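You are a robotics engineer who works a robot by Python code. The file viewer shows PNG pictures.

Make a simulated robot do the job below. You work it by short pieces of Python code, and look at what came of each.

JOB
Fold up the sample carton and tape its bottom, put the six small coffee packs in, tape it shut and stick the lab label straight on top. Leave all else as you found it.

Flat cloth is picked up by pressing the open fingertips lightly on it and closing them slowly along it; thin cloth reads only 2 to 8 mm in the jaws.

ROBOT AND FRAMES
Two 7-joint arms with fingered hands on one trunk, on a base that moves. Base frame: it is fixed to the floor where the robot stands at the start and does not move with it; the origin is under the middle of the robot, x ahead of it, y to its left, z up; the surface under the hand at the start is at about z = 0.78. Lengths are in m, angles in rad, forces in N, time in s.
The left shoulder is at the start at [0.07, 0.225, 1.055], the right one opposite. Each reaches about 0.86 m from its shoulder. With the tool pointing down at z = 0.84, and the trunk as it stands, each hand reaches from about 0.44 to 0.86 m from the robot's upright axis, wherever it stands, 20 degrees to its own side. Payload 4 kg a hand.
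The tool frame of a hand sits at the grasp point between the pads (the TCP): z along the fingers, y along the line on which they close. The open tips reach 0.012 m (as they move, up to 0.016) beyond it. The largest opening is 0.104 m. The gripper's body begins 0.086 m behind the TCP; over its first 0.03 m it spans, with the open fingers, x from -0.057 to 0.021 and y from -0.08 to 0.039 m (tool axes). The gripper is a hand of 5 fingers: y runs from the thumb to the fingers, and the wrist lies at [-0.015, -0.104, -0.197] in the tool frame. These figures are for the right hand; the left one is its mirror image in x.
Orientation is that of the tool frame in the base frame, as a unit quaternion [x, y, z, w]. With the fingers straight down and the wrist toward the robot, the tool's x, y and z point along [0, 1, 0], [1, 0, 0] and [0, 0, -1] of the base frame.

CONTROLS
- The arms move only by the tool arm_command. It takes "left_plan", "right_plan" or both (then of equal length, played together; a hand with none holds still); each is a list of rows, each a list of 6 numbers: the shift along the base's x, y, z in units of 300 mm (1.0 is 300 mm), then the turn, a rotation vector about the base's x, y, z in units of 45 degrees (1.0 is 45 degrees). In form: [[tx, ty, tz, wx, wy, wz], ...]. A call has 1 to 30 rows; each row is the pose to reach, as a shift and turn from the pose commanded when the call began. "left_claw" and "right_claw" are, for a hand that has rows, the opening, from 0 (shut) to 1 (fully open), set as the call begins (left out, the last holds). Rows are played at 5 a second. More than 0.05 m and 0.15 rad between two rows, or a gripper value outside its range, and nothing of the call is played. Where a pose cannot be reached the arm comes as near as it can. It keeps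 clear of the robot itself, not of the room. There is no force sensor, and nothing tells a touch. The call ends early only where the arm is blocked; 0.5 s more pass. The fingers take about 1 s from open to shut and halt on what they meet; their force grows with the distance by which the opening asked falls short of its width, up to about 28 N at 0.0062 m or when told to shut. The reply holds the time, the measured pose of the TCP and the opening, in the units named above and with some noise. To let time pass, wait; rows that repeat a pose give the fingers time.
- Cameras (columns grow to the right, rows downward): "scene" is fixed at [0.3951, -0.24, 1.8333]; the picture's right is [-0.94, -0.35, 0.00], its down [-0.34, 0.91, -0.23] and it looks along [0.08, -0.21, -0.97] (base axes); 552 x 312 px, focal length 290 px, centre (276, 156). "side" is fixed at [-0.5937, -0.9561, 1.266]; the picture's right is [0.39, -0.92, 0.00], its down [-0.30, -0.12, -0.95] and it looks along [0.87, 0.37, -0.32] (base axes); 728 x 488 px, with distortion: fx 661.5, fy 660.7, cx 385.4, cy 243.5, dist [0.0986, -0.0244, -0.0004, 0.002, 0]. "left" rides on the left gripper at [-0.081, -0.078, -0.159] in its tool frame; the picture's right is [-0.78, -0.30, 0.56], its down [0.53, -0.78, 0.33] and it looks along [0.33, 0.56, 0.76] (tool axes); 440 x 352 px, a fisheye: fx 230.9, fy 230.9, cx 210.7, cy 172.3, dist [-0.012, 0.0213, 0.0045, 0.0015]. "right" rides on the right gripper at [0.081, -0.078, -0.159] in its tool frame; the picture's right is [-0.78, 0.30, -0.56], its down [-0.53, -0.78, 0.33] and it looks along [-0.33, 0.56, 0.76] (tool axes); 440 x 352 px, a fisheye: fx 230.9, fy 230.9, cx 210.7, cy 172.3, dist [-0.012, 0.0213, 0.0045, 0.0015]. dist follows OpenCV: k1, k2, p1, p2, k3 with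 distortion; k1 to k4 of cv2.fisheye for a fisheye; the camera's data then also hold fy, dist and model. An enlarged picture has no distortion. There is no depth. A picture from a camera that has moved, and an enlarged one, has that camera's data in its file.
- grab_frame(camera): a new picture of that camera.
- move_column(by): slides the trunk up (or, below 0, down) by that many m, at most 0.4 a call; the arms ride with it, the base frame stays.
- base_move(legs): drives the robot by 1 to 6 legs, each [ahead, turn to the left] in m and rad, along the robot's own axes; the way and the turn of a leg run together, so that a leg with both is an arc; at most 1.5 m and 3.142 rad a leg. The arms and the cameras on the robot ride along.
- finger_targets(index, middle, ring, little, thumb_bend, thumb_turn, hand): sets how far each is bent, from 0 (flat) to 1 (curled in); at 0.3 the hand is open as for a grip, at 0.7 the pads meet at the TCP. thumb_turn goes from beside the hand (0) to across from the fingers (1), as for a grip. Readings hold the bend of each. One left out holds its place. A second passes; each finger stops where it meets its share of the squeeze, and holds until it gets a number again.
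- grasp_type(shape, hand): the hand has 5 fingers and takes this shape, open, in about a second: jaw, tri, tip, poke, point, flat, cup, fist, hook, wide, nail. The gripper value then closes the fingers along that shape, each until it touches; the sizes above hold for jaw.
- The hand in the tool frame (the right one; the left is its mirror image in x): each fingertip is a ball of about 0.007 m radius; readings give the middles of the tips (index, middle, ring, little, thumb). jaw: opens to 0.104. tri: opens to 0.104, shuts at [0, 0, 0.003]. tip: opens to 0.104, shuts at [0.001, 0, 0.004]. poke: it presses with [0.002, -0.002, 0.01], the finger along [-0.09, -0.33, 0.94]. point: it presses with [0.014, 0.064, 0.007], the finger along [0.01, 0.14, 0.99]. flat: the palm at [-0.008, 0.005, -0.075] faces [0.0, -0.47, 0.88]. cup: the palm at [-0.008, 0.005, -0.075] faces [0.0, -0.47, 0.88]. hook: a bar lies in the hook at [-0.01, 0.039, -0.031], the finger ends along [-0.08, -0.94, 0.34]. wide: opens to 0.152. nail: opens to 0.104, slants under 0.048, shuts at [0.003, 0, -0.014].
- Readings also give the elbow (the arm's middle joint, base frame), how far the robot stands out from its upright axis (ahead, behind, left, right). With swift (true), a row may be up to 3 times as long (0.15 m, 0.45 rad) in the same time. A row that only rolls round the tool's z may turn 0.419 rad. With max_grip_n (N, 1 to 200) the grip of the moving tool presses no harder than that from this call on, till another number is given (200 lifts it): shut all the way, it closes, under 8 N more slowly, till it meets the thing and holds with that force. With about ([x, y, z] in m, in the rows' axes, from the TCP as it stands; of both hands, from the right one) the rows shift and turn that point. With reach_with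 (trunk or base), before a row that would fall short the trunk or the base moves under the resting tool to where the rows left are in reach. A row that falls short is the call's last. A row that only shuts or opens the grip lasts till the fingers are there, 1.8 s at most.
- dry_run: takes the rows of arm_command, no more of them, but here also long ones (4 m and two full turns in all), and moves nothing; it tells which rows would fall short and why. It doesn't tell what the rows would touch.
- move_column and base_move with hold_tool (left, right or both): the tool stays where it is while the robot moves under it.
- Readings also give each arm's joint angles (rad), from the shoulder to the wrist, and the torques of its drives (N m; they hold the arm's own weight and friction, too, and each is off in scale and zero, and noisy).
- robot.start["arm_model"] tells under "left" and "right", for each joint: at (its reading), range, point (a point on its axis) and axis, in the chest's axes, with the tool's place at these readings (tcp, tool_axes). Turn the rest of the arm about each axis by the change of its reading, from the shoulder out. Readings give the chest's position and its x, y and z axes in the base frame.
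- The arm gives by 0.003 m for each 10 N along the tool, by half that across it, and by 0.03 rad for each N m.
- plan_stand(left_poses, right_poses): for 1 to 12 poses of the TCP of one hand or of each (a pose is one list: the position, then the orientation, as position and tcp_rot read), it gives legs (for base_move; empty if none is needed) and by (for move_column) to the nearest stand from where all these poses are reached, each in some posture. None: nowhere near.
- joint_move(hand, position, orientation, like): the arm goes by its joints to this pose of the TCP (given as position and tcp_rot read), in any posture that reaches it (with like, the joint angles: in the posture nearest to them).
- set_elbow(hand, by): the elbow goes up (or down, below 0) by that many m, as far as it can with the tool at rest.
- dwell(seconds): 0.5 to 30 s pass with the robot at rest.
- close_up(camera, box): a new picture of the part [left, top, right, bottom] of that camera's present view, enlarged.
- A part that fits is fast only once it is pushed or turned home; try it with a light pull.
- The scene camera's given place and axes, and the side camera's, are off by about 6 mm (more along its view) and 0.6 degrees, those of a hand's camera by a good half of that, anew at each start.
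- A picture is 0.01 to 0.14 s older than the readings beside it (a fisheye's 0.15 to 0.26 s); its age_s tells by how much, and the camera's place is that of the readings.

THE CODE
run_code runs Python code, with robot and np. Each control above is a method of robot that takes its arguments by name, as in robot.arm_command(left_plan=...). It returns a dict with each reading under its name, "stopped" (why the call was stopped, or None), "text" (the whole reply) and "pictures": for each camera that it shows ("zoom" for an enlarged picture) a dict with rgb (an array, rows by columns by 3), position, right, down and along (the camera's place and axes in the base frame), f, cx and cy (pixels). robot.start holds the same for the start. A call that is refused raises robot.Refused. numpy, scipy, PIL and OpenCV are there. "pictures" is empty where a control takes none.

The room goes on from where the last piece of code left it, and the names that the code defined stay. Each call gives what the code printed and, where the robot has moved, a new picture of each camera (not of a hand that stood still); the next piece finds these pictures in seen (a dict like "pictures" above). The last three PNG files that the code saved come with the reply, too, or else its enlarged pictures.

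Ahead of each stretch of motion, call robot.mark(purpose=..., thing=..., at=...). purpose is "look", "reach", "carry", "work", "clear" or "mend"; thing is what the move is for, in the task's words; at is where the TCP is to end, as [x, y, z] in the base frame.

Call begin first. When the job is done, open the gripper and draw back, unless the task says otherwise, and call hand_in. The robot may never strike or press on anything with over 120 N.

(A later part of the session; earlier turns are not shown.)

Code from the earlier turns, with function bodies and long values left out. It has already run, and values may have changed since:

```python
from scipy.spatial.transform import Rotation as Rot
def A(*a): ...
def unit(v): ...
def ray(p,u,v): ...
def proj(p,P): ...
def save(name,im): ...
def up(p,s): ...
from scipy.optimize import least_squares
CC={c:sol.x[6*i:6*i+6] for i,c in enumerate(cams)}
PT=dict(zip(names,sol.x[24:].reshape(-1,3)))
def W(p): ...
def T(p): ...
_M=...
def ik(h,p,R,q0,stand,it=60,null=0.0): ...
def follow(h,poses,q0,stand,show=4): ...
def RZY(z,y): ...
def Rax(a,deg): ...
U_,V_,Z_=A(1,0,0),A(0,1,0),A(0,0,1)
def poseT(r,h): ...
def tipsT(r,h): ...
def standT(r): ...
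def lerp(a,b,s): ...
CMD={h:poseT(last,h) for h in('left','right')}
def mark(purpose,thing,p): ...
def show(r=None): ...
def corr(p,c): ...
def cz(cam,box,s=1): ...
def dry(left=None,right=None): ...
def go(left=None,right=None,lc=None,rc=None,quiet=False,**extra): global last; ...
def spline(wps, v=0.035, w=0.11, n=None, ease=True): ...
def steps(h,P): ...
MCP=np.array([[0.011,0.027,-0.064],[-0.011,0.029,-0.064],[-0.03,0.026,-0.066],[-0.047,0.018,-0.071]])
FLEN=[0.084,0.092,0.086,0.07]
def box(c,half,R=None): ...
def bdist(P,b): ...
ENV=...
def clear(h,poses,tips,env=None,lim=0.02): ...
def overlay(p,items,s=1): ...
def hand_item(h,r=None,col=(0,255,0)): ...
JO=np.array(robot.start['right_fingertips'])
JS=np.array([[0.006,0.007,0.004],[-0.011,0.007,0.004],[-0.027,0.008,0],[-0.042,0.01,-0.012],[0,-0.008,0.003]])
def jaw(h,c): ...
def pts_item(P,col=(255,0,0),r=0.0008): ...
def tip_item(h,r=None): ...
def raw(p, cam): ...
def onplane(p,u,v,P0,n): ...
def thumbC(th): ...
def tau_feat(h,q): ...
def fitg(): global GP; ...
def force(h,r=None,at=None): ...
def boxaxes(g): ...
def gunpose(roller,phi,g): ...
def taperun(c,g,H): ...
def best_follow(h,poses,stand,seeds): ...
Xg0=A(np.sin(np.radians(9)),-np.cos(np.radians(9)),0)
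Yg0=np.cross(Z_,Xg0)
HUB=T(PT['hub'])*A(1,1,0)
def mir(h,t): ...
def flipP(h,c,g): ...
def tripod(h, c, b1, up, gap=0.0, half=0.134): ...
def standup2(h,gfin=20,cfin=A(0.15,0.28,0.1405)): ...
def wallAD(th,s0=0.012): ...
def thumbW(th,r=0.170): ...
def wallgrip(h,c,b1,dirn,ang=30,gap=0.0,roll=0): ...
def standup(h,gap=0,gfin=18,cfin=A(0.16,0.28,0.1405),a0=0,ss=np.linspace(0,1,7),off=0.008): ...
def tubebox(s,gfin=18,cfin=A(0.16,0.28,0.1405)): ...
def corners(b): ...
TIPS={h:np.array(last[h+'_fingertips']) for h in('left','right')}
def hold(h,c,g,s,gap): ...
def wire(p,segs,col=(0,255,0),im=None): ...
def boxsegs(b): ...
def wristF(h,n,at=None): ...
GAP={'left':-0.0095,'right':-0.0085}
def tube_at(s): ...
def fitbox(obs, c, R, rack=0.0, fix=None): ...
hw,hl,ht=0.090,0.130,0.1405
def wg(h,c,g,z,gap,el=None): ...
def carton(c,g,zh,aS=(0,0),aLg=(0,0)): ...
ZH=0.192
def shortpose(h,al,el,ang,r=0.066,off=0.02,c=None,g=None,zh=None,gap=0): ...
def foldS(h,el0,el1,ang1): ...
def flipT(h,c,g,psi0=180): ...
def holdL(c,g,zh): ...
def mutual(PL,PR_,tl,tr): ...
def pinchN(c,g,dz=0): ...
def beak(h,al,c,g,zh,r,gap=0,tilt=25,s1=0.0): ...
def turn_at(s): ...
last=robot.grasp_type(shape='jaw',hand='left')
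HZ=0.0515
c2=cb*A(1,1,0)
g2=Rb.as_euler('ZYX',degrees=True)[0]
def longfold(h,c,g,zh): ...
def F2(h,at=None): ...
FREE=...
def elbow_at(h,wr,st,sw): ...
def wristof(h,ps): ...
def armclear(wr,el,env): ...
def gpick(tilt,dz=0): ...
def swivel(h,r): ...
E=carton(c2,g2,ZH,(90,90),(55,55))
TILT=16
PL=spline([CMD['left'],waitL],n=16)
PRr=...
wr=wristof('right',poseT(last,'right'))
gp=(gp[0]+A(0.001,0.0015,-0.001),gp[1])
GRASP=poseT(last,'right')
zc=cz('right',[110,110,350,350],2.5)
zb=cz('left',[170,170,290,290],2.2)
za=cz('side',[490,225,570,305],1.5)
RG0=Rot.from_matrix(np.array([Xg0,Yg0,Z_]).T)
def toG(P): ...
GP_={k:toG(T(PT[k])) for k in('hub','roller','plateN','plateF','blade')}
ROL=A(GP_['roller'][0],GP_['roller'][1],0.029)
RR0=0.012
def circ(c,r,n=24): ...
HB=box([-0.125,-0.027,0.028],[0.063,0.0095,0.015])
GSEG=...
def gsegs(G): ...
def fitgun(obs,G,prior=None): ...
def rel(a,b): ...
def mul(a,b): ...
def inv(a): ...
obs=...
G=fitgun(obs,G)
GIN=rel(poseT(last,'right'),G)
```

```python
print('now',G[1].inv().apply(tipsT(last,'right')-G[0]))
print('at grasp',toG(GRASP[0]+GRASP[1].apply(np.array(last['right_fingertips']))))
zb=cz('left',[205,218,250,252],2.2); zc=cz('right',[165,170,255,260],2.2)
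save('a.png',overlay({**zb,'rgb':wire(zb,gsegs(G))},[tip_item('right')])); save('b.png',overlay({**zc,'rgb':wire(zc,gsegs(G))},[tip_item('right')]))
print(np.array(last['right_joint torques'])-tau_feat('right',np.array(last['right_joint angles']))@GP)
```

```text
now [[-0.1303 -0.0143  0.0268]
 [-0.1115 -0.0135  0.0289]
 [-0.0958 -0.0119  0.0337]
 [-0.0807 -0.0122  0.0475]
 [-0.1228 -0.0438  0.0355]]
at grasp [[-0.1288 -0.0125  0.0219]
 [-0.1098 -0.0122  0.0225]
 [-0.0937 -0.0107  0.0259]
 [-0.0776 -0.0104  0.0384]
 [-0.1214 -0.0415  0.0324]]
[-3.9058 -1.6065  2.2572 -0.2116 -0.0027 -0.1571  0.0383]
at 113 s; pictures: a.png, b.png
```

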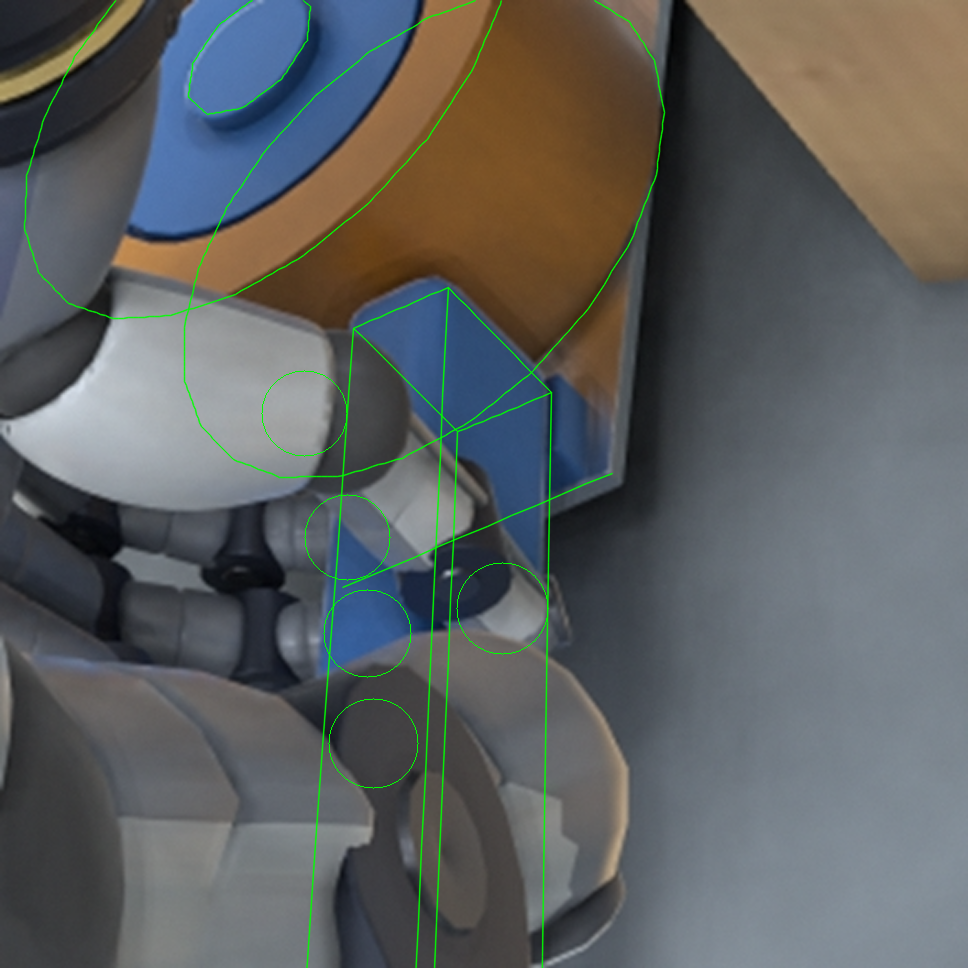

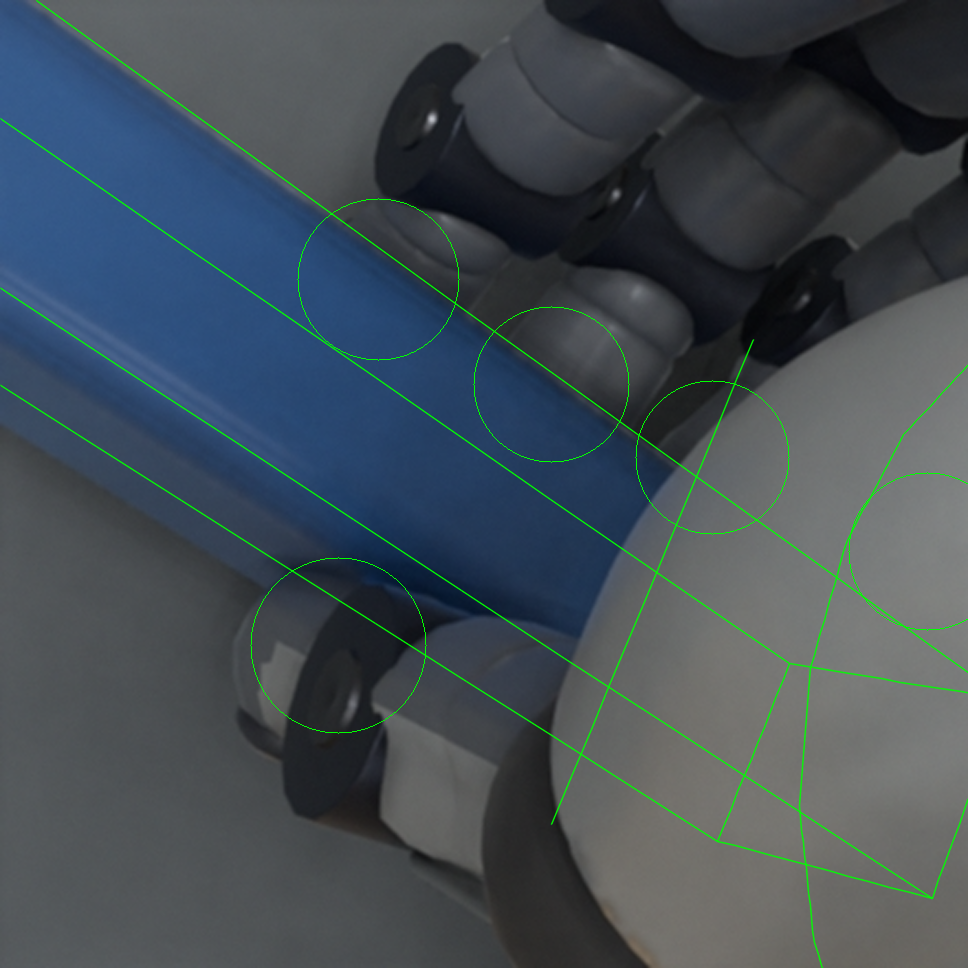

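```python
import inspect
names=[k for k,v in globals().items() if callable(v) and getattr(v,'__module__',None) in (None,'__main__',__name__ if '__name__' in globals() else None)]
show()
print('GIN',GIN[0],GIN[1].as_matrix().round(3)); print('G',G[0],G[1].as_matrix().round(3))
print(GP_)
```

```text
t 113.4 stopped None stand [-0.178  0.421 -0.135  0.613]
left p [0.1888 0.5009 0.343 ] dp [-1.2  0.9  3. ] dR [ 0.1  0.2 -0.2] w 0.0486 jaw [0.5, 0.5, 0.5, 0.5, 0.52, 1.0] 
   q [0.524, 1.325, -0.962, 2.323, 1.735, -0.464, -0.586] tau [6.92, 10.02, 5.93, 3.19, 0.21, 0.88, 0.0] elbow [0.02 0.94 0.53]
right p [0.3722 0.3372 0.0517] dp [-3.3  1.8  1.2] dR [-0.   0.3  0.1] w 0.0144 jaw [0.65, 0.64, 0.65, 0.68, 0.61, 1.0] 
   q [1.014, 0.096, -1.791, 0.888, 0.948, -0.764, 0.846] tau [13.69, -3.64, 7.2, 1.17, -0.26, 0.22, 0.05] elbow [0.14 0.14 0.44]
GIN [-0.1202  0.0321  0.0391] [[-0.996 -0.028 -0.086]
 [-0.01   0.98  -0.199]
 [ 0.09  -0.197 -0.976]]
G [0.4107 0.2217 0.0052] [[ 0.123  0.988  0.095]
 [-0.989  0.13  -0.072]
 [-0.084 -0.085  0.993]]
{'hub': array([0.   , 0.   , 0.057]), 'roller': array([ 0.1053, -0.0597,  0.0548]), 'plateN': array([-0.074 , -0.0419,  0.003 ]), 'plateF': array([-0.0746,  0.0134,  0.0023]), 'blade': array([ 0.094 , -0.0336,  0.0533])}
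at 113 s; pictures: none, as the robot has not moved
```

```python
def boxof(cam,P,m=0.2):
    p=corr(robot.grab_frame(camera=cam)['pictures'][cam],CC[cam]); uv=proj(p,W(np.array(P))); lo,hi=uv.min(0),uv.max(0); d=(hi-lo)*m
    H_,W_=p['rgb'].shape[:2]
    return [int(max(0,lo[0]-d[0])),int(max(0,lo[1]-d[1])),int(min(W_,hi[0]+d[0])),int(min(H_,hi[1]+d[1]))]
pts=[A(0.05,0.05,0),A(0.5,0.05,0),A(0.5,0.5,0),A(0.05,0.5,0),A(0.3,0.3,0.25)]
a=cz('scene',boxof('scene',pts,0.1)); b=cz('side',boxof('side',pts,0.15)); c=corr(robot.grab_frame(camera='right')['pictures']['right'],CC['right'])
print(a['rgb'].shape,b['rgb'].shape)
save('a.png',a['rgb']); save('b.png',b['rgb']); save('c.png',up(c,2)['rgb'])
```

```text
(312, 552, 3) (485, 728, 3)
at 113 s; pictures: a.png, b.png, c.png
```

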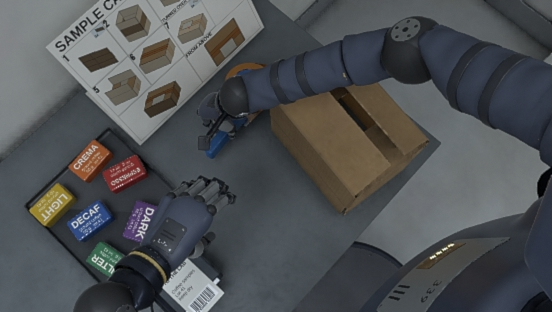

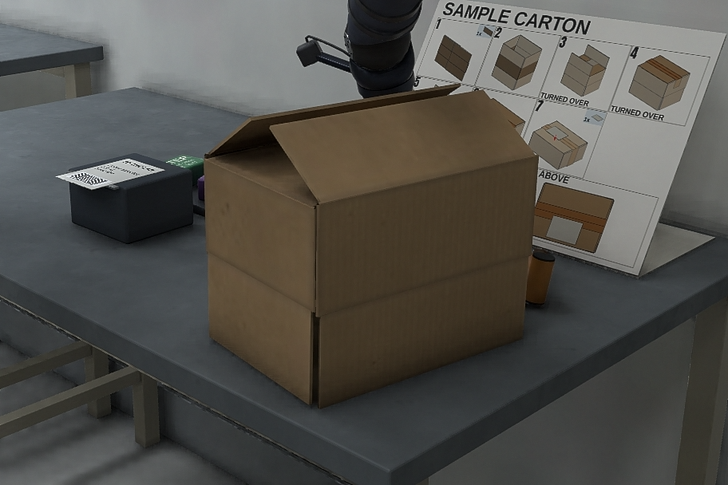

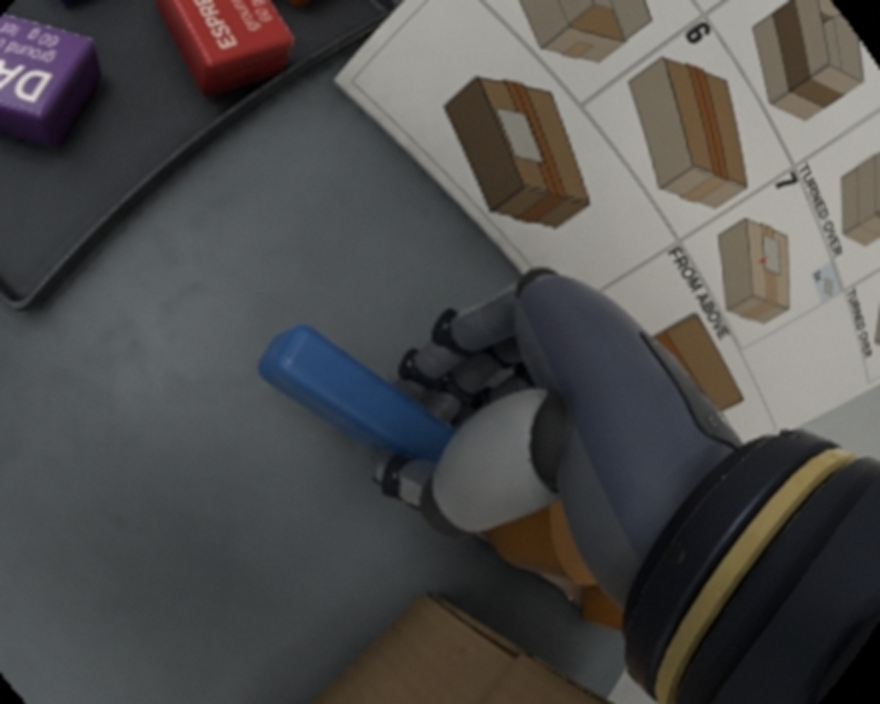

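```python
print('MCP',MCP,'FLEN',FLEN); print('TIPS',TIPS); print('JO',JO,'JS',JS); print(ENV.keys())
print('tips now',last['right_fingertips'],last['left_fingertips'])
print([k for k in last.keys()])
print(HB, CMD['right'][0],CMD['right'][1].as_matrix().round(3)); print(CMD['left'][0],CMD['left'][1].as_matrix().round(3))
print(_M['right']['rg'],_M['left']['rg'])
pl=poseT(last,'left')
a=cz('scene',boxof('scene',[pl[0]+A(-0.13,-0.03,0),pl[0]+A(0.08,0.16,0.05)],0.1))
c=corr(robot.grab_frame(camera='left')['pictures']['left'],CC['left'])
d=cz('right',[120,130,340,306])
save('a.png',up(a,2)['rgb']); save('c.png',up(c,2)['rgb']); d=up(d,2); save('d.png',wire(d,gsegs(G)))
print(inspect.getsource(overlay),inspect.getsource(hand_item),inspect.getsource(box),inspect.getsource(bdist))
```

```text
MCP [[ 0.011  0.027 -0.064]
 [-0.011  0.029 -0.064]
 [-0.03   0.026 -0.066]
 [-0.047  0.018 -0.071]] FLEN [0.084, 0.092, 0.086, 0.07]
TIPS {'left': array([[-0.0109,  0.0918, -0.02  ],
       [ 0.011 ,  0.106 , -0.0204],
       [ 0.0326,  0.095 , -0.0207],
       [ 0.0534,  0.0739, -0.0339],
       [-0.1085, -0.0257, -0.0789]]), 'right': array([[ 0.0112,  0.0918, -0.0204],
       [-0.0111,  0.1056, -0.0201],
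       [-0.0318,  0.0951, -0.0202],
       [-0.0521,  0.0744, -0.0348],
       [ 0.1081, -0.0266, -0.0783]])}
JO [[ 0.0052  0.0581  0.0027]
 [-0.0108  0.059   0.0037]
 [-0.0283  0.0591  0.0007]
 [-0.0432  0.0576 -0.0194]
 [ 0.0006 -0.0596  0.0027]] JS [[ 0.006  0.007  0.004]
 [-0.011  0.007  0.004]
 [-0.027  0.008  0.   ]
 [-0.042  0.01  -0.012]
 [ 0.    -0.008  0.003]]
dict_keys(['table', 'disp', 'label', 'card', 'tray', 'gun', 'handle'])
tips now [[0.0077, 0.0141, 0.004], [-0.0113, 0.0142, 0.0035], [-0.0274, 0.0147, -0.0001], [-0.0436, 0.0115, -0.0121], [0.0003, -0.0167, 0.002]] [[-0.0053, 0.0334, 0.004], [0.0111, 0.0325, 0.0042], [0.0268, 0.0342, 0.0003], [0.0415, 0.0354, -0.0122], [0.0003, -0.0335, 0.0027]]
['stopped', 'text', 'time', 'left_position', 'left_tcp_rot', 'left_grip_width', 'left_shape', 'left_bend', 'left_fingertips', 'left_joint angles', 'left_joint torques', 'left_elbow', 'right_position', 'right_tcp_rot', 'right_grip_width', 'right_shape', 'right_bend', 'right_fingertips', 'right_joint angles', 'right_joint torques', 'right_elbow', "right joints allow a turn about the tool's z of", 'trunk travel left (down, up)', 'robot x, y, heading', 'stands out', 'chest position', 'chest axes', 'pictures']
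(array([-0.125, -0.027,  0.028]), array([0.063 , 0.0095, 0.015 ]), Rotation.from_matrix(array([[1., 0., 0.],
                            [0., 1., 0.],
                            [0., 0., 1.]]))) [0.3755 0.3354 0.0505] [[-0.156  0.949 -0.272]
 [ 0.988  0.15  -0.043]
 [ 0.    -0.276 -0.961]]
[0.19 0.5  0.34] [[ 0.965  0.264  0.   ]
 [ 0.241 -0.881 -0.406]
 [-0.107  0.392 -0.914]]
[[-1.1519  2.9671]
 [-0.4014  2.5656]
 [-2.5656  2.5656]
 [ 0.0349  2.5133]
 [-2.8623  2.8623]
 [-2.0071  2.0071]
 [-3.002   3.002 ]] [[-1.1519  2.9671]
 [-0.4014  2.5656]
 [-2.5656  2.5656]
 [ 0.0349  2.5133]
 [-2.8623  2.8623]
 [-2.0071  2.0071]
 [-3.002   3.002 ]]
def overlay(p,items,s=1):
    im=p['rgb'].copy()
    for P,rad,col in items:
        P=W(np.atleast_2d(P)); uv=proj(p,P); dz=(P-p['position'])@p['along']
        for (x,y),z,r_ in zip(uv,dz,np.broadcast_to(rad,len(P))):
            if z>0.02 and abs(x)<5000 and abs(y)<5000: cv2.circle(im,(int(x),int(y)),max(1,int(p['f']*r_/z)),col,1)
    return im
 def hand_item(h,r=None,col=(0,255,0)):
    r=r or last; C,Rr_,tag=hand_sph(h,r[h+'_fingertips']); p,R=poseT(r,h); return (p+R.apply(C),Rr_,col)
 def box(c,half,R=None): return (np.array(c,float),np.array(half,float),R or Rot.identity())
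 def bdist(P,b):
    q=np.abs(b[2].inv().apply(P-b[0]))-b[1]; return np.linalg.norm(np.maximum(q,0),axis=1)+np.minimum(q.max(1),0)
at 113 s; pictures: a.png, c.png, d.png
```

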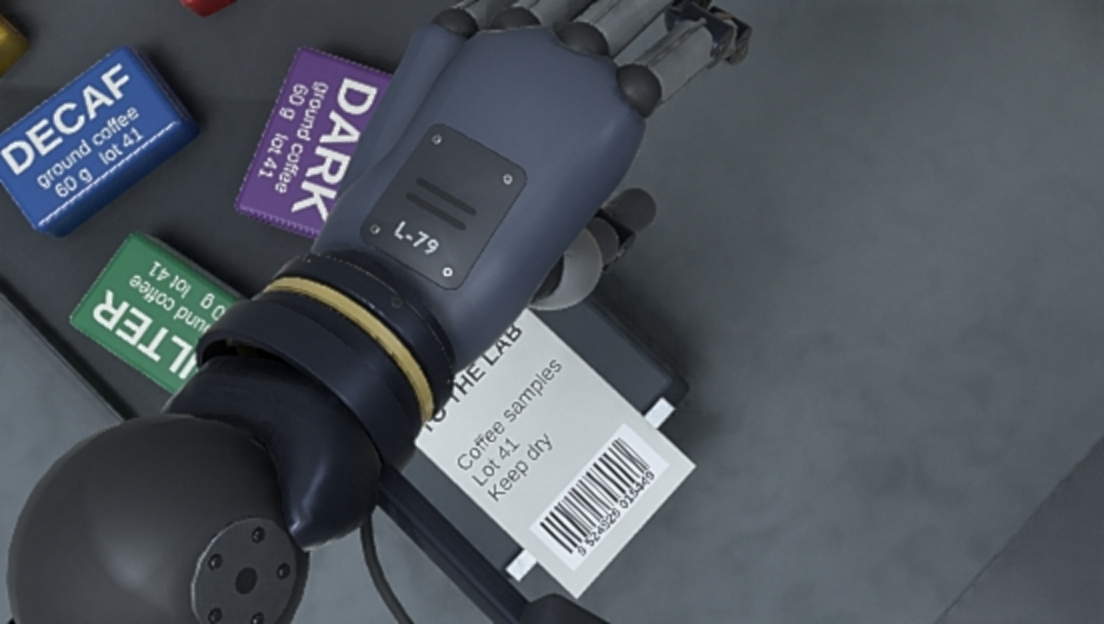

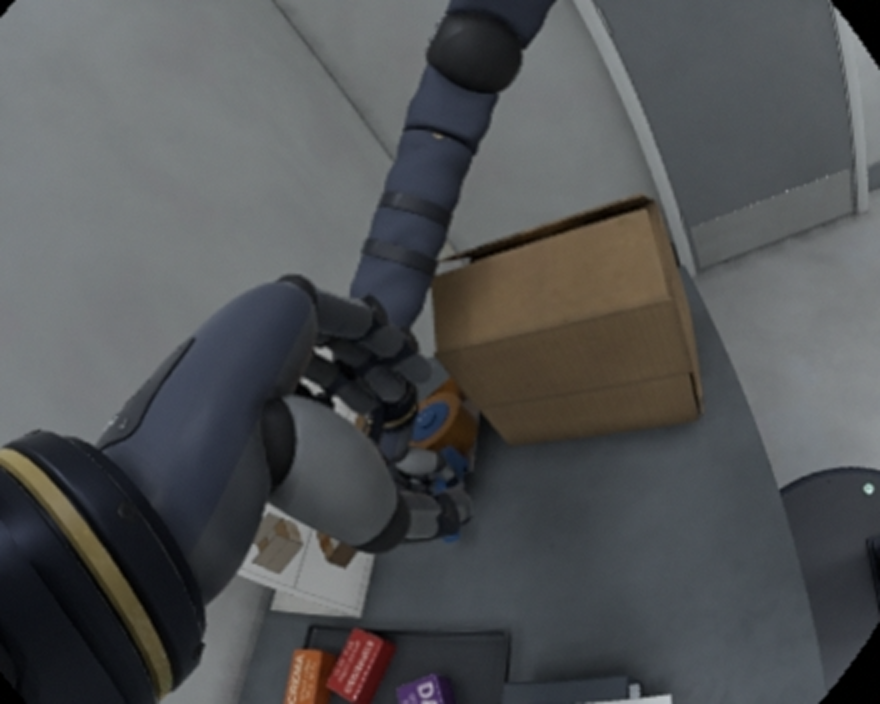

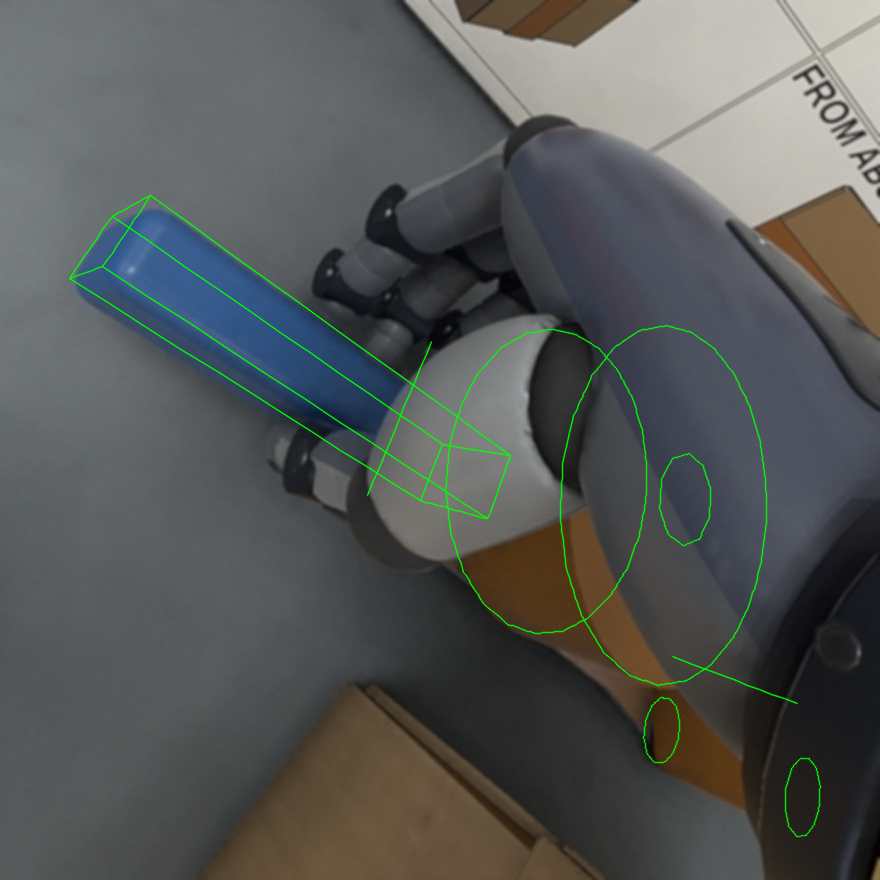

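```python
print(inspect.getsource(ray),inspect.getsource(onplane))
pr=poseT(last,'right')
def intool(p,uv,x,ps):
    o=T(p['position']); d_=unit(T(p['position']+ray(p,*uv))-o); o=ps[1].inv().apply(o-ps[0]); d_=ps[1].inv().apply(d_); return o+d_*(x-o[0])/d_[0]
for nm,uv,x in [('MCP',(545,150),0.011),('PIP',(392,215),0.009),('DIP',(332,277),0.008),('palm edge1',(503,185),0.016),('palm edge2',(520,260),0.016),('palm edge3',(552,315),0.016),('thenar a',(470,333),0.0),('thenar b',(405,380),0.0),('thenar c',(372,440),0.0),('thumb mcp',(395,505),0.0),('thumb ip',(297,465),0.0),('cmc',(565,400),0.012)]:
    print(nm,intool(d,uv,x,pr).round(4))
e=cz('left',[130,120,250,290]); save('e.png',up(e,2)['rgb'])
```

```text
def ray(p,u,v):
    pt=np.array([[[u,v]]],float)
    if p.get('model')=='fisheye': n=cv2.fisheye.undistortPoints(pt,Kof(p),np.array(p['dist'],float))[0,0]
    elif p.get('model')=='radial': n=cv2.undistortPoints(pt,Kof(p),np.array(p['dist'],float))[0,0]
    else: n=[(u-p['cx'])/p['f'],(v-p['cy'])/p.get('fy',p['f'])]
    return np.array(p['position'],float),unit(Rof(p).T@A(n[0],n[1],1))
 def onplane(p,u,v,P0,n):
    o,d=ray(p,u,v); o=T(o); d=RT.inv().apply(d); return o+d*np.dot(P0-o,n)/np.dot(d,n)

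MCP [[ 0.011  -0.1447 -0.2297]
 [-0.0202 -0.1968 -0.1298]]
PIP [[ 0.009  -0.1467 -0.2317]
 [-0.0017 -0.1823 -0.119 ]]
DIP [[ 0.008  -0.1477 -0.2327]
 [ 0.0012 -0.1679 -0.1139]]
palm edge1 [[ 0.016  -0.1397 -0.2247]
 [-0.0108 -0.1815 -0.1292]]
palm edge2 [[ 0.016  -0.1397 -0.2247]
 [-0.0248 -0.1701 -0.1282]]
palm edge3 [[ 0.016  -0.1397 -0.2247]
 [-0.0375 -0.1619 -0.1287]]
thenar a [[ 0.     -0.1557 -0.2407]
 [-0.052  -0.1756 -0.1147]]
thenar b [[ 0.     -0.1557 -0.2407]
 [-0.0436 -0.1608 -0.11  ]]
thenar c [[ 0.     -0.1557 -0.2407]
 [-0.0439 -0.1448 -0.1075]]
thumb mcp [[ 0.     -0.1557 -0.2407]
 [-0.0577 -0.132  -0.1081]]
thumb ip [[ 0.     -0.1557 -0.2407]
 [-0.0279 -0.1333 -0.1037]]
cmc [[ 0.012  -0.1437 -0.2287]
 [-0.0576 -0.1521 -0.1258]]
at 113 s; pictures: e.png
```

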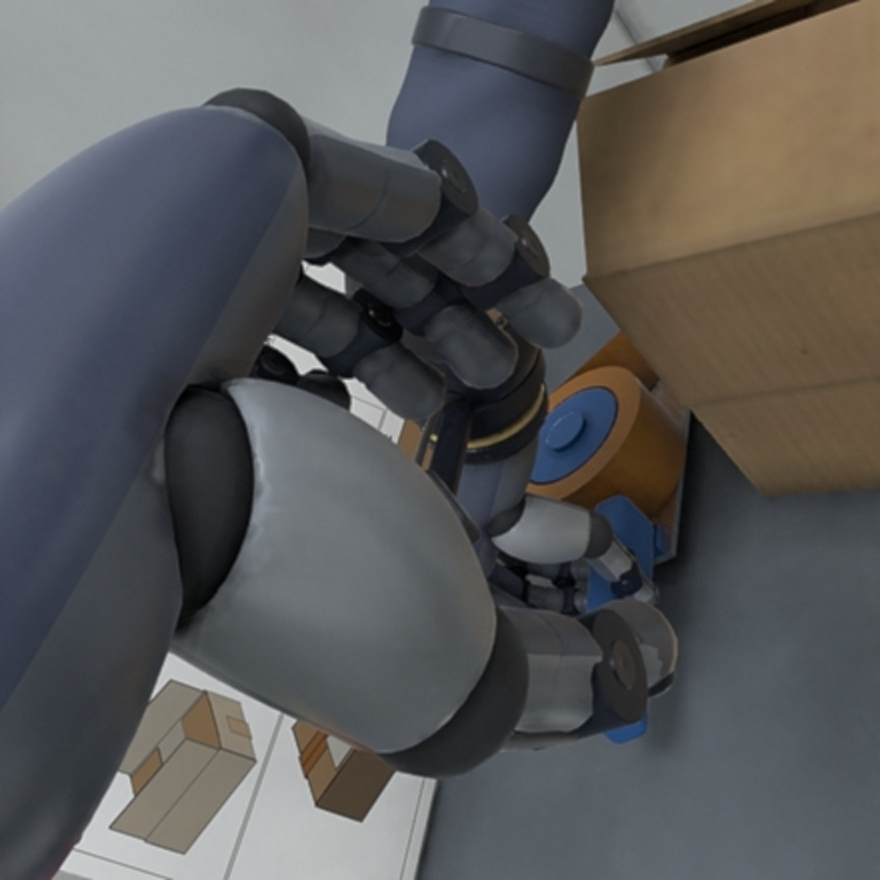

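```python
def intool(p,uv,x,ps):
    X=onplane(p,uv[0],uv[1],ps[0]+ps[1].apply([x,0,0]),ps[1].apply([1,0,0])); return ps[1].inv().apply(X-ps[0])
for nm,uv,x in [('MCP',(545,150),0.011),('PIP',(392,215),0.012),('DIP',(332,277),0.011),('palm edge1',(503,185),0.016),('palm edge2',(520,260),0.016),('palm edge3',(552,315),0.016),('thenar a',(470,333),0.0),('thenar b',(405,380),0.0),('thenar c',(372,440),0.0),('thumb mcp',(395,505),0.0),('thumb ip',(297,465),0.0),('cmc',(565,400),0.012)]:
    print(nm,intool(d,uv,x,pr).round(4))
e2=up(e,2); pl=poseT(last,'left')
for nm,uv,x in [('MCP',(255,145),-0.011),('PIP',(452,178),-0.017),('DIP',(528,250),-0.014),('tip',(553,315),-0.0053),('palm edge1',(307,180),-0.014),('palm edge2',(297,280),-0.014),('palm edge3',(245,378),-0.012),('thenar a',(330,397),0.0),('thenar b',(420,465),0.0),('thenar c',(490,580),0.0),('thumb mcp',(460,690),0.0),('thumb ip',(622,662),-0.008)]:
    print('L',nm,intool(e2,uv,x,pl).round(4))
```

```text
MCP [ 0.011   0.0276 -0.0797]
PIP [ 0.012   0.0344 -0.0285]
DIP [ 0.011   0.0243 -0.0048]
palm edge1 [ 0.016   0.0165 -0.0761]
palm edge2 [ 0.016  -0.0049 -0.0854]
palm edge3 [ 0.016  -0.0185 -0.0947]
thenar a [ 0.     -0.0012 -0.0555]
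thenar b [ 0.     -0.0081 -0.0369]
thenar c [-0.     -0.0213 -0.031 ]
thumb mcp [-0.     -0.0364 -0.0456]
thumb ip [-0.     -0.0238 -0.0008]
cmc [ 0.012  -0.03   -0.0956]
L MCP [-0.011   0.029  -0.0795]
L PIP [-0.017   0.0395 -0.0392]
L DIP [-0.014   0.0368 -0.014 ]
L tip [-0.0053  0.0341  0.0052]
L palm edge1 [-0.014   0.0231 -0.0739]
L palm edge2 [-0.014   0.0031 -0.0801]
L palm edge3 [-0.012  -0.0128 -0.0894]
L thenar a [ 0.     -0.0007 -0.0616]
L thenar b [-0.     -0.0079 -0.0449]
L thenar c [-0.     -0.0247 -0.0351]
L thumb mcp [-0.     -0.0409 -0.0486]
L thumb ip [-0.008  -0.0394 -0.0195]
at 113 s; pictures: none, as the robot has not moved
```

```python
NP=A(0.108,-0.045,0)
def gunat(nose,pitch,yaw=0,roll=0):
    R=Rax(Z_,yaw)*RG0*Rax(A(0,1,0),pitch)*Rax(A(1,0,0),roll); return (A(nose[0],nose[1],0)-R.apply(NP),R)
print('nose now',(G[0]+G[1].apply(NP)).round(4))
def deepR(roll=10,gx=-0.132,y=0.0,z=-0.058):
    # right tool in gun frame: handle centre at tool (y,z)
    R=RZY(A(0,0,-1),A(0,1,0))*Rax(A(1,0,0),-roll); return (A(gx,-0.027,0.028)-R.apply([0,y,z]),R)
def endL(pitch=10,gx=-0.176,back=0):
    z=A(np.cos(np.radians(pitch)),0,-np.sin(np.radians(pitch))); R=RZY(z,A(0,1,0)); return (A(gx,-0.027,0.030)-z*back,R)
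print('long axis in tool',deepR()[1].inv().apply([0,0,-1]).round(2))
st=standT(last); CE=carton(c2,g2,ZH,(86,86),(56,56)); E0={k:v for k,v in ENV.items() if k not in('gun','handle')}
qR=np.array(last['right_joint angles']); qL=np.array(last['left_joint angles'])
for nose,pitch,yaw in [((0.37,0.26),22,0),((0.37,0.24),26,0),((0.36,0.28),22,-8),((0.38,0.25),24,-10),((0.38,0.22),30,0)]:
    GH=gunat(nose,pitch,yaw); print('---',nose,pitch,yaw)
    for nm,ps in(('pinch',mul(GH,inv(GIN))),('deep',mul(GH,deepR()))):
        wr=wristof('right',ps); o=[]
        for sw in(50,70,90):
            el,L=elbow_at('right',wr,st,sw); o.append(None if el is None else armclear(wr,el,CE))
        q,e_,_=ik('right',*ps,qR,st,null=0.1); print(nm,ps[0].round(3),'wrist',wr.round(3),round(L,3),o,q.round(2),round(e_,4))
    ps=mul(GH,endL()); q,e_,pts=ik('left',*ps,qL,st,it=150,null=0.1); print('L',ps[0].round(3),wristof('left',ps).round(3),q.round(2),round(e_,4),pts[3].round(2))
    clear('left',[ps],jaw('left',0.5),E0); clear('right',[mul(GH,deepR())],jaw('right',1),{**E0,**CE}); mutual([ps],[mul(GH,deepR())],jaw('left',0.18),jaw('right',1))
```

```text
nose now [ 0.3795  0.109  -0.    ]
long axis in tool [ 0.   -0.17  0.98]
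--- (0.37, 0.26) 22 0
pinch [0.356 0.462 0.118] wrist [0.307 0.374 0.318] 0.566 [(0.069, 'flapF'), (0.092, 'flapF'), (0.115, 'flapF')] [ 1.01  0.09 -1.68  1.11  0.9  -0.7   1.01] 0.0
deep [0.361 0.495 0.063] wrist [0.239 0.395 0.22 ] 0.583 [(0.024, 'flapF'), (0.042, 'flapF'), (0.059, 'flapF')] [ 0.69  0.02 -1.51  0.99 -0.11 -0.49  1.65] 0.0002
L [0.348 0.512 0.134] [0.218 0.668 0.226] [ 0.19  0.78 -0.88  1.54  2.1   0.06 -0.15] 0.0002 [0.01 0.85 0.37]
left clearance {}
right clearance {}
hand to hand (0.008, 0)
--- (0.37, 0.24) 26 0
pinch [0.358 0.433 0.132] wrist [0.31  0.332 0.325] 0.552 [(0.064, 'flapF'), (0.083, 'flapF'), (0.102, 'flapF')] [ 1.02  0.2  -1.65  1.19  0.98 -0.65  0.94] 0.0
deep [0.362 0.47  0.079] wrist [0.241 0.359 0.231] 0.566 [(0.012, 'flapF'), (0.028, 'flapF'), (0.045, 'flapF')] [ 0.68  0.13 -1.45  1.11 -0.04 -0.45  1.59] 0.0001
L [0.35  0.482 0.151] [0.221 0.632 0.255] [ 0.58  0.86 -1.41  1.64  2.4   0.35 -0.21] 0.0 [0.08 0.85 0.42]
left clearance {}
right clearance {}
hand to hand (0.008, 0)
--- (0.36, 0.28) 22 -8
pinch [0.374 0.482 0.118] wrist [0.313 0.402 0.318] 0.581 [(0.081, 'flapF'), (0.104, 'flapF'), (0.129, 'flapF')] [ 1.01 -0.01 -1.66  1.    0.81 -0.73  1.18] 0.0
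deep [0.384 0.514 0.063] wrist [0.249 0.432 0.22 ] 0.603 [(0.05, 'flapF'), (0.067, 'flapF'), (0.083, 'flapF')] [ 0.72 -0.11 -1.54  0.82 -0.18 -0.56  1.83] 0.0
L [0.374 0.532 0.134] [0.267 0.706 0.226] [ 0.23  0.74 -0.75  1.36  2.27 -0.26 -0.41] 0.0001 [0.02 0.83 0.37]
left clearance {}
right clearance {}
hand to hand (0.008, 0)
--- (0.38, 0.25) 24 -10
pinch [0.401 0.447 0.125] wrist [0.337 0.362 0.322] 0.585 [(0.08, 'flapF'), (0.099, 'flapF'), (0.118, 'flapF')] [ 1.02  0.05 -1.63  0.97  0.91 -0.68  1.09] 0.0
deep [0.412 0.481 0.071] wrist [0.274 0.398 0.226] 0.604 [(0.044, 'flapF'), (0.058, 'flapF'), (0.069, 'flapR')] [ 0.73 -0.06 -1.47  0.82 -0.14 -0.5   1.79] 0.0
L [0.402 0.497 0.143] [0.301 0.67  0.241] [ 0.42  0.71 -0.93  1.31  2.15 -0.22 -0.23] 0.0001 [0.06 0.82 0.38]
left clearance {}
right clearance {}
hand to hand (0.008, 0)
--- (0.38, 0.22) 30 0
pinch [0.369 0.403 0.145] wrist [0.324 0.289 0.332] 0.551 [(0.063, 'flapF'), (0.077, 'flapF'), (0.09, 'flapF')] [ 1.03  0.28 -1.61  1.2   1.16 -0.6   0.78] 0.0
deep [0.373 0.444 0.095] wrist [0.254 0.323 0.24 ] 0.558 [(0.006, 'flapF'), (0.019, 'flapF'), (0.03, 'flapR')] [ 0.69  0.21 -1.4   1.16  0.08 -0.37  1.51] 0.0001
L [0.362 0.451 0.168] [0.234 0.593 0.283] [ 0.93  0.8  -1.81  1.69  2.62  0.53 -0.22] 0.0 [0.14 0.83 0.46]
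left clearance {}
right clearance {}
hand to hand (0.008, 0)
at 113 s; pictures: none, as the robot has not moved
```

```python
GH=gunat((0.372,0.27),23,-4,-2)
def gpath(G0,G1,n):
    out=[]
    for t in np.linspace(0,1,n+1)[1:]:
        t=0.5*t+0.5*(0.5-0.5*np.cos(np.pi*t)); R=lerp(G0,G1,t)[1]; n0=G0[0]+G0[1].apply(NP); n1=G1[0]+G1[1].apply(NP); out.append((n0+(n1-n0)*t-R.apply(NP),R))
    return out
GINc=rel(CMD['right'],G)
PR_=[CMD['right']]*2+[mul(g,inv(GINc)) for g in gpath(G,GH,12)]
pre=mul(GH,endL(15,back=0.05))
mid=(A(0.25,0.61,0.27),lerp(CMD['left'],pre,0.5)[1])
PL=spline([CMD['left'],mid,pre],n=14)
print(steps('left',PL),steps('right',PR_)); mutual(PL,PR_,jaw('left',0.5),last['right_fingertips']); clear('left',PL,jaw('left',0.5),{**E0,**CE}); clear('right',PR_,last['right_fingertips'],{**E0,**CE})
dry(PL,PR_); follow('left',PL+[mul(GH,endL(15))],qL,st,show=3); print(pre[0])
GEN={'roll':box(GH[0]+GH[1].apply([0,0,0.028]),[0.055,0.055,0.028],GH[1])}
print([round(float(bdist(np.array([g[0]+g[1].apply(GP_['roller'])]),CE['wallR'])[0]),3) for g in gpath(G,GH,4)],[round(float(bdist(np.array([g[0]+g[1].apply(GP_['roller'])]),CE['wallL'])[0]),3) for g in gpath(G,GH,4)])
```

```text
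(np.float64(0.0254), 0.129) (np.float64(0.0161), 0.035)
hand to hand (0.071, 13)
left clearance {}
right clearance {}
every row is in reach
left fingertips at the last pose, as now bent (base frame): [[0.734, -0.355, 0.953], [0.736, -0.345, 0.939], [0.741, -0.332, 0.929], [0.747, -0.315, 0.925], [0.672, -0.331, 0.95]]
right fingertips at the last pose, as now bent (base frame): [[0.694, -0.42, 0.897], [0.689, -0.437, 0.891], [0.685, -0.454, 0.89], [0.68, -0.472, 0.897], [0.663, -0.421, 0.903]]
left 0 err 0.0000 [ 0.46  1.38 -0.94  2.3   1.87 -0.4  -0.7 ] mrg 0.21 elbow [0.01 0.95 0.55] wrist [0.18 0.7  0.47]
left 3 err 0.0000 [ 0.08  1.5  -0.71  2.16  2.6  -0.33 -1.26] mrg 0.26 elbow [-0.02  0.96  0.58] wrist [0.18 0.76 0.43]
left 6 err 0.0002 [-0.29  1.32 -0.32  1.99  2.51 -0.34 -0.98] mrg 0.35 elbow [-0.04  0.95  0.52] wrist [0.18 0.79 0.38]
left 9 err 0.0000 [-0.05  1.14 -0.55  1.83  2.15 -0.23 -0.4 ] mrg 0.69 elbow [-0.03  0.93  0.46] wrist [0.21 0.77 0.33]
left 12 err 0.0001 [ 0.48  1.07 -1.2   1.66  1.9   0.04  0.22] mrg 0.86 elbow [0.05 0.9  0.46] wrist [0.24 0.73 0.29]
left 14 err 0.0000 [ 0.71  0.9  -1.54  1.52  2.09  0.21  0.18] mrg 0.77 elbow [0.1  0.86 0.45] wrist [0.25 0.67 0.25]
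[0.3662 0.56   0.1688]
[0.067, 0.057, 0.048, 0.042] [0.328, 0.318, 0.309, 0.302]
at 113 s; pictures: scene, side
```

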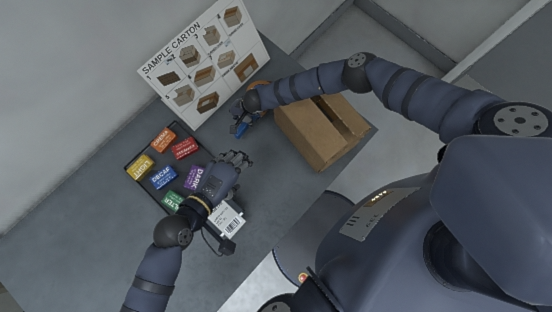

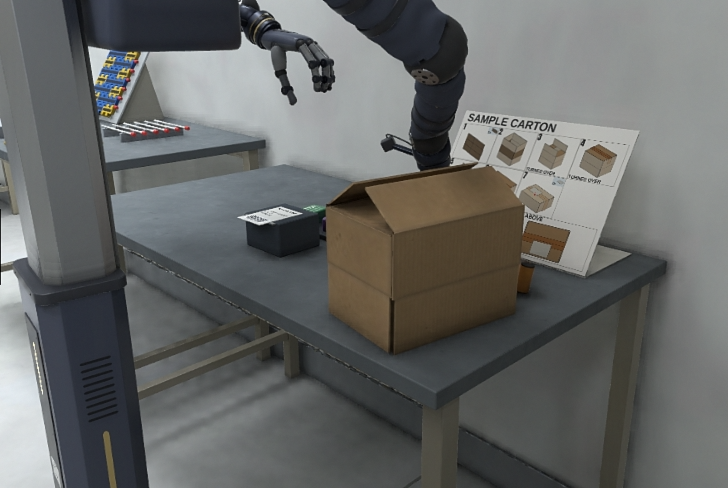

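```python
mark('carry','tape gun: raise its handle toward the left hand for a full grip',PR_[-1][0])
go(PL,PR_)
Gp=mul(poseT(last,'right'),GIN)
a=cz('scene',boxof('scene',[GH[0]+A(-0.1,-0.13,0),GH[0]+A(0.1,0.25,0.1),GH[0]+A(-0.1,0.25,0.1),GH[0]+A(0.1,-0.13,0)],0.05),2)
d=cz('right',[120,130,340,306],2); e=cz('left',[130,140,300,310],2)
save('a.png',wire(a,gsegs(Gp))); save('d.png',wire(d,gsegs(Gp))); save('e.png',wire(e,gsegs(Gp))); print(last['right_fingertips'])
```

```text
t 116.9 stopped None stand [-0.179  0.421 -0.135  0.613]
left p [0.3644 0.5596 0.1708] dp [-1.8 -0.3  2. ] dR [-0.1 -0.1  0.1] w 0.0486 jaw [0.5, 0.5, 0.5, 0.5, 0.52, 1.0] 
   q [0.51, 1.019, -1.222, 1.614, 2.546, 0.068, -0.37] tau [9.84, 10.77, 5.94, 3.44, -0.12, 0.29, -0.18] elbow [0.05 0.89 0.45]
right p [0.3725 0.4692 0.1203] dp [-4.4  0.4  0.9] dR [-0.3  0.2  0.1] w 0.0143 jaw [0.63, 0.66, 0.67, 0.7, 0.62, 1.0] 
   q [1.033, 0.019, -1.681, 0.986, 0.99, -0.693, 0.997] tau [13.61, -6.04, 8.32, 2.38, -0.33, 0.71, 0.02] elbow [0.14 0.16 0.44]
[[0.0078, 0.015, 0.0054], [-0.0114, 0.0139, 0.0039], [-0.0276, 0.0121, -0.0004], [-0.0421, 0.0091, -0.0122], [0.0034, -0.0154, 0.0016]]
at 117 s; pictures: scene, right, left, side, a.png, d.png, e.png
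```

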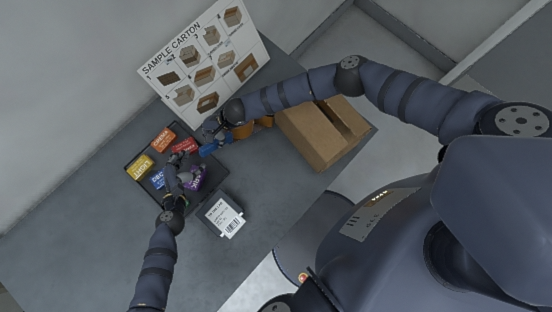

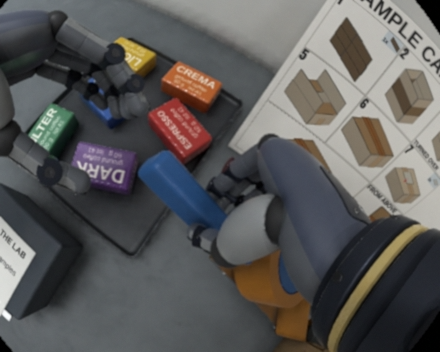

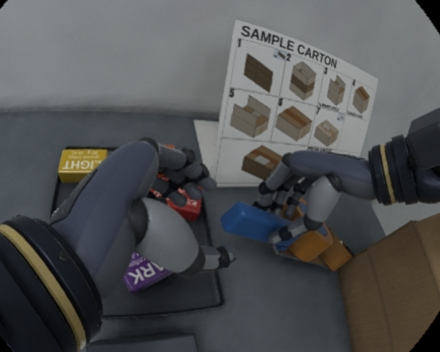

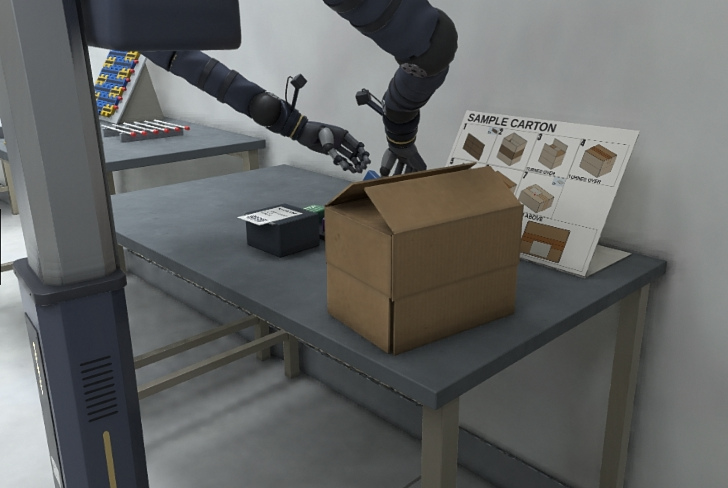

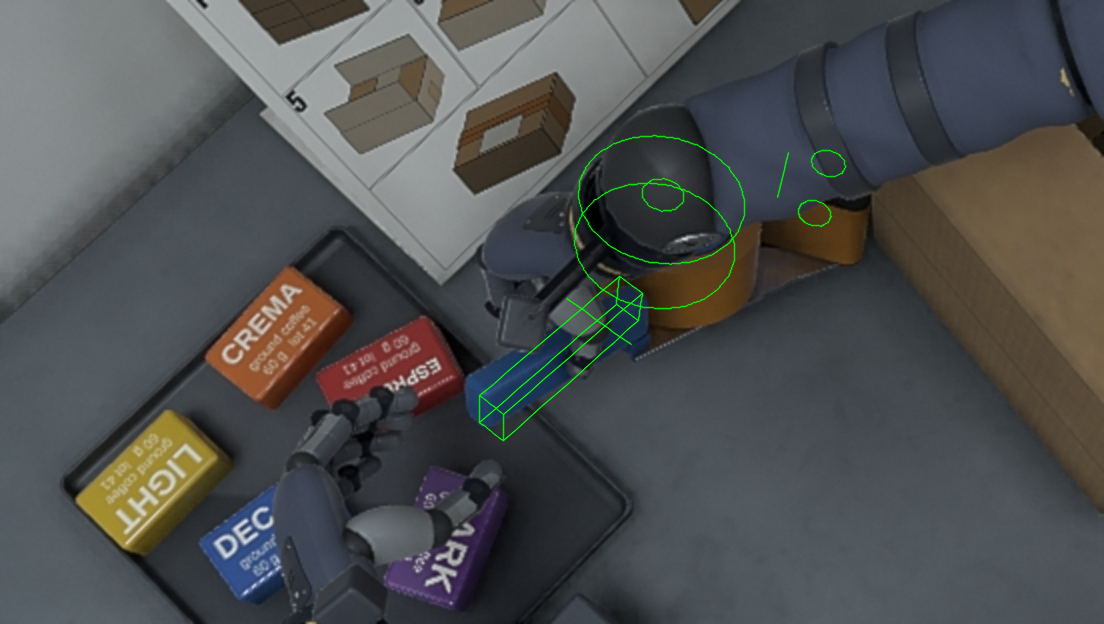

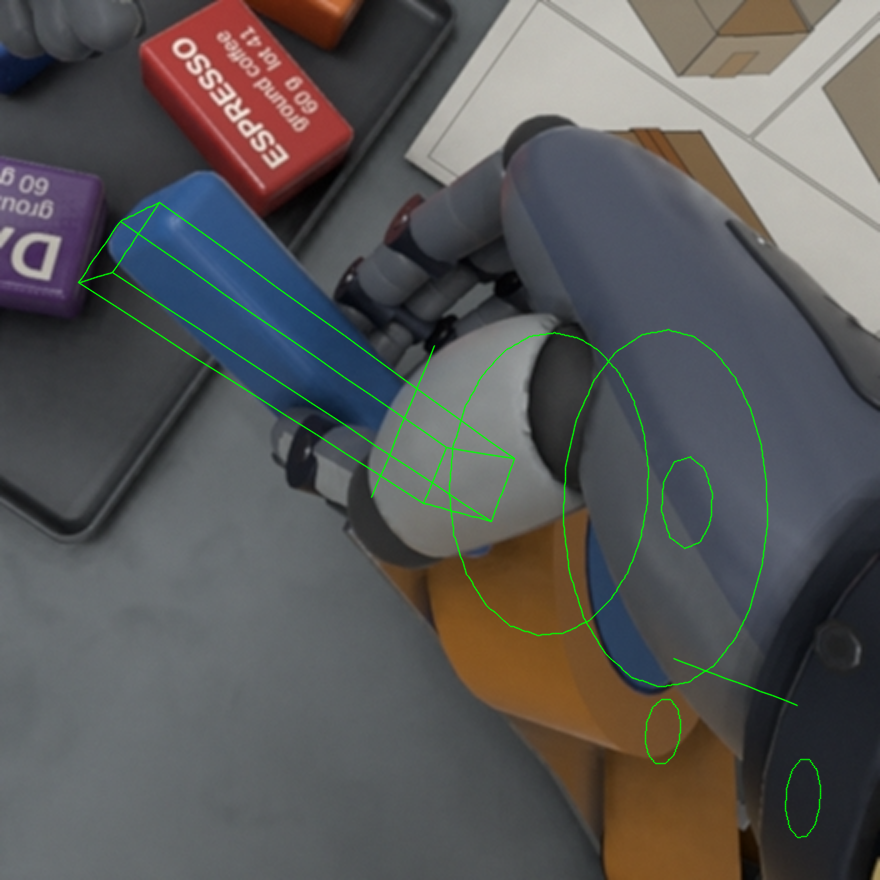

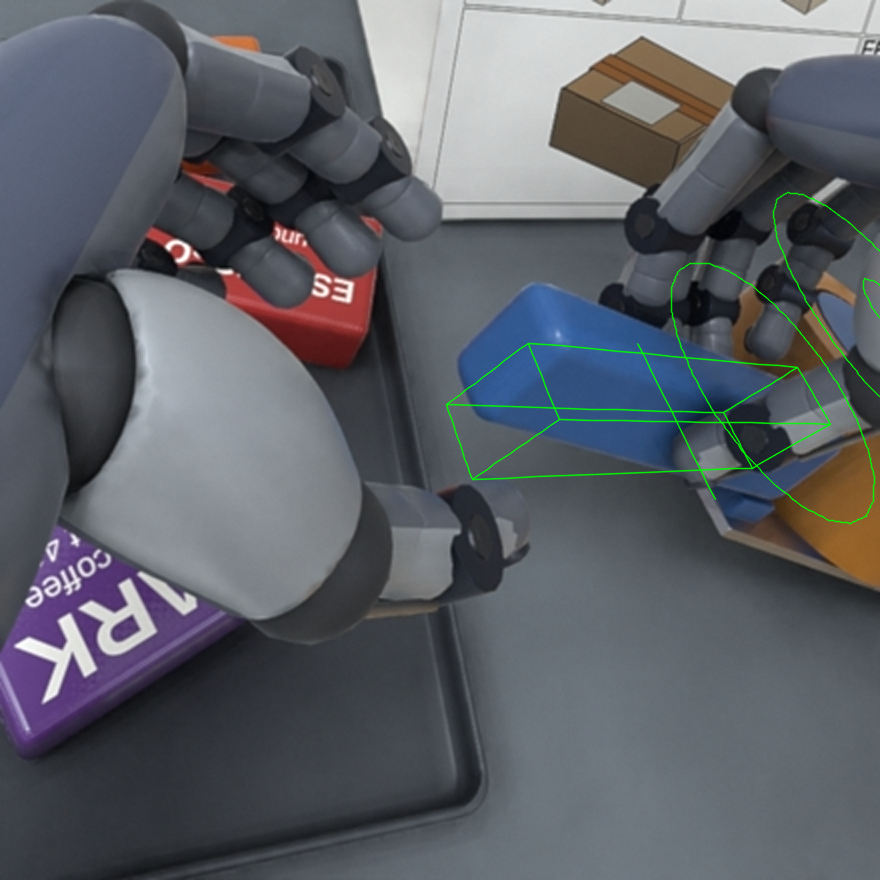

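```python
f=cz('left',[260,190,400,320],2); g_=cz('right',[190,230,330,352],2)
save('f.png',f['rgb']); save('g.png',g_['rgb']); 
s_=cz('side',[310,130,540,360],1); s_=up(s_,2); save('s.png',wire(s_,boxsegs(A(c2[0],c2[1],0),Rax(Z_,g2)) if False else []))
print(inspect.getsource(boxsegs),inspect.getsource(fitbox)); print(hw,hl,ht,HZ)
```

```text
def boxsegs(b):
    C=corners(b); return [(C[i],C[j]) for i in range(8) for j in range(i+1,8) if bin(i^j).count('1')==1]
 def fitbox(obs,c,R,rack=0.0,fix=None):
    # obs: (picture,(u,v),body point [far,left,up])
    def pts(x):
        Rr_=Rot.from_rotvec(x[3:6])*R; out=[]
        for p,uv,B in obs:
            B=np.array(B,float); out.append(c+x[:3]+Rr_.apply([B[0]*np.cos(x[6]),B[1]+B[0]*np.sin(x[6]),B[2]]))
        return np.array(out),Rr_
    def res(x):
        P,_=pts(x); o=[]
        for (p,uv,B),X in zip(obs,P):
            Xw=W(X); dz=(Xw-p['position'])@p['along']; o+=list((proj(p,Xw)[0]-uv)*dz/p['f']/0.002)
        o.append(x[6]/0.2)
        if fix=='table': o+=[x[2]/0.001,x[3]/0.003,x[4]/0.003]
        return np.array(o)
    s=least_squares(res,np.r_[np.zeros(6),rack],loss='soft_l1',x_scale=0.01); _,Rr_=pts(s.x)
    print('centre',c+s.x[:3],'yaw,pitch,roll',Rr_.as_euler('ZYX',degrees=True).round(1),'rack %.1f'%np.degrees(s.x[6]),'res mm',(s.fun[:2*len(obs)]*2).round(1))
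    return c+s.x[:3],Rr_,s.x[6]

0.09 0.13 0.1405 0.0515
at 117 s; pictures: f.png, g.png, s.png
```

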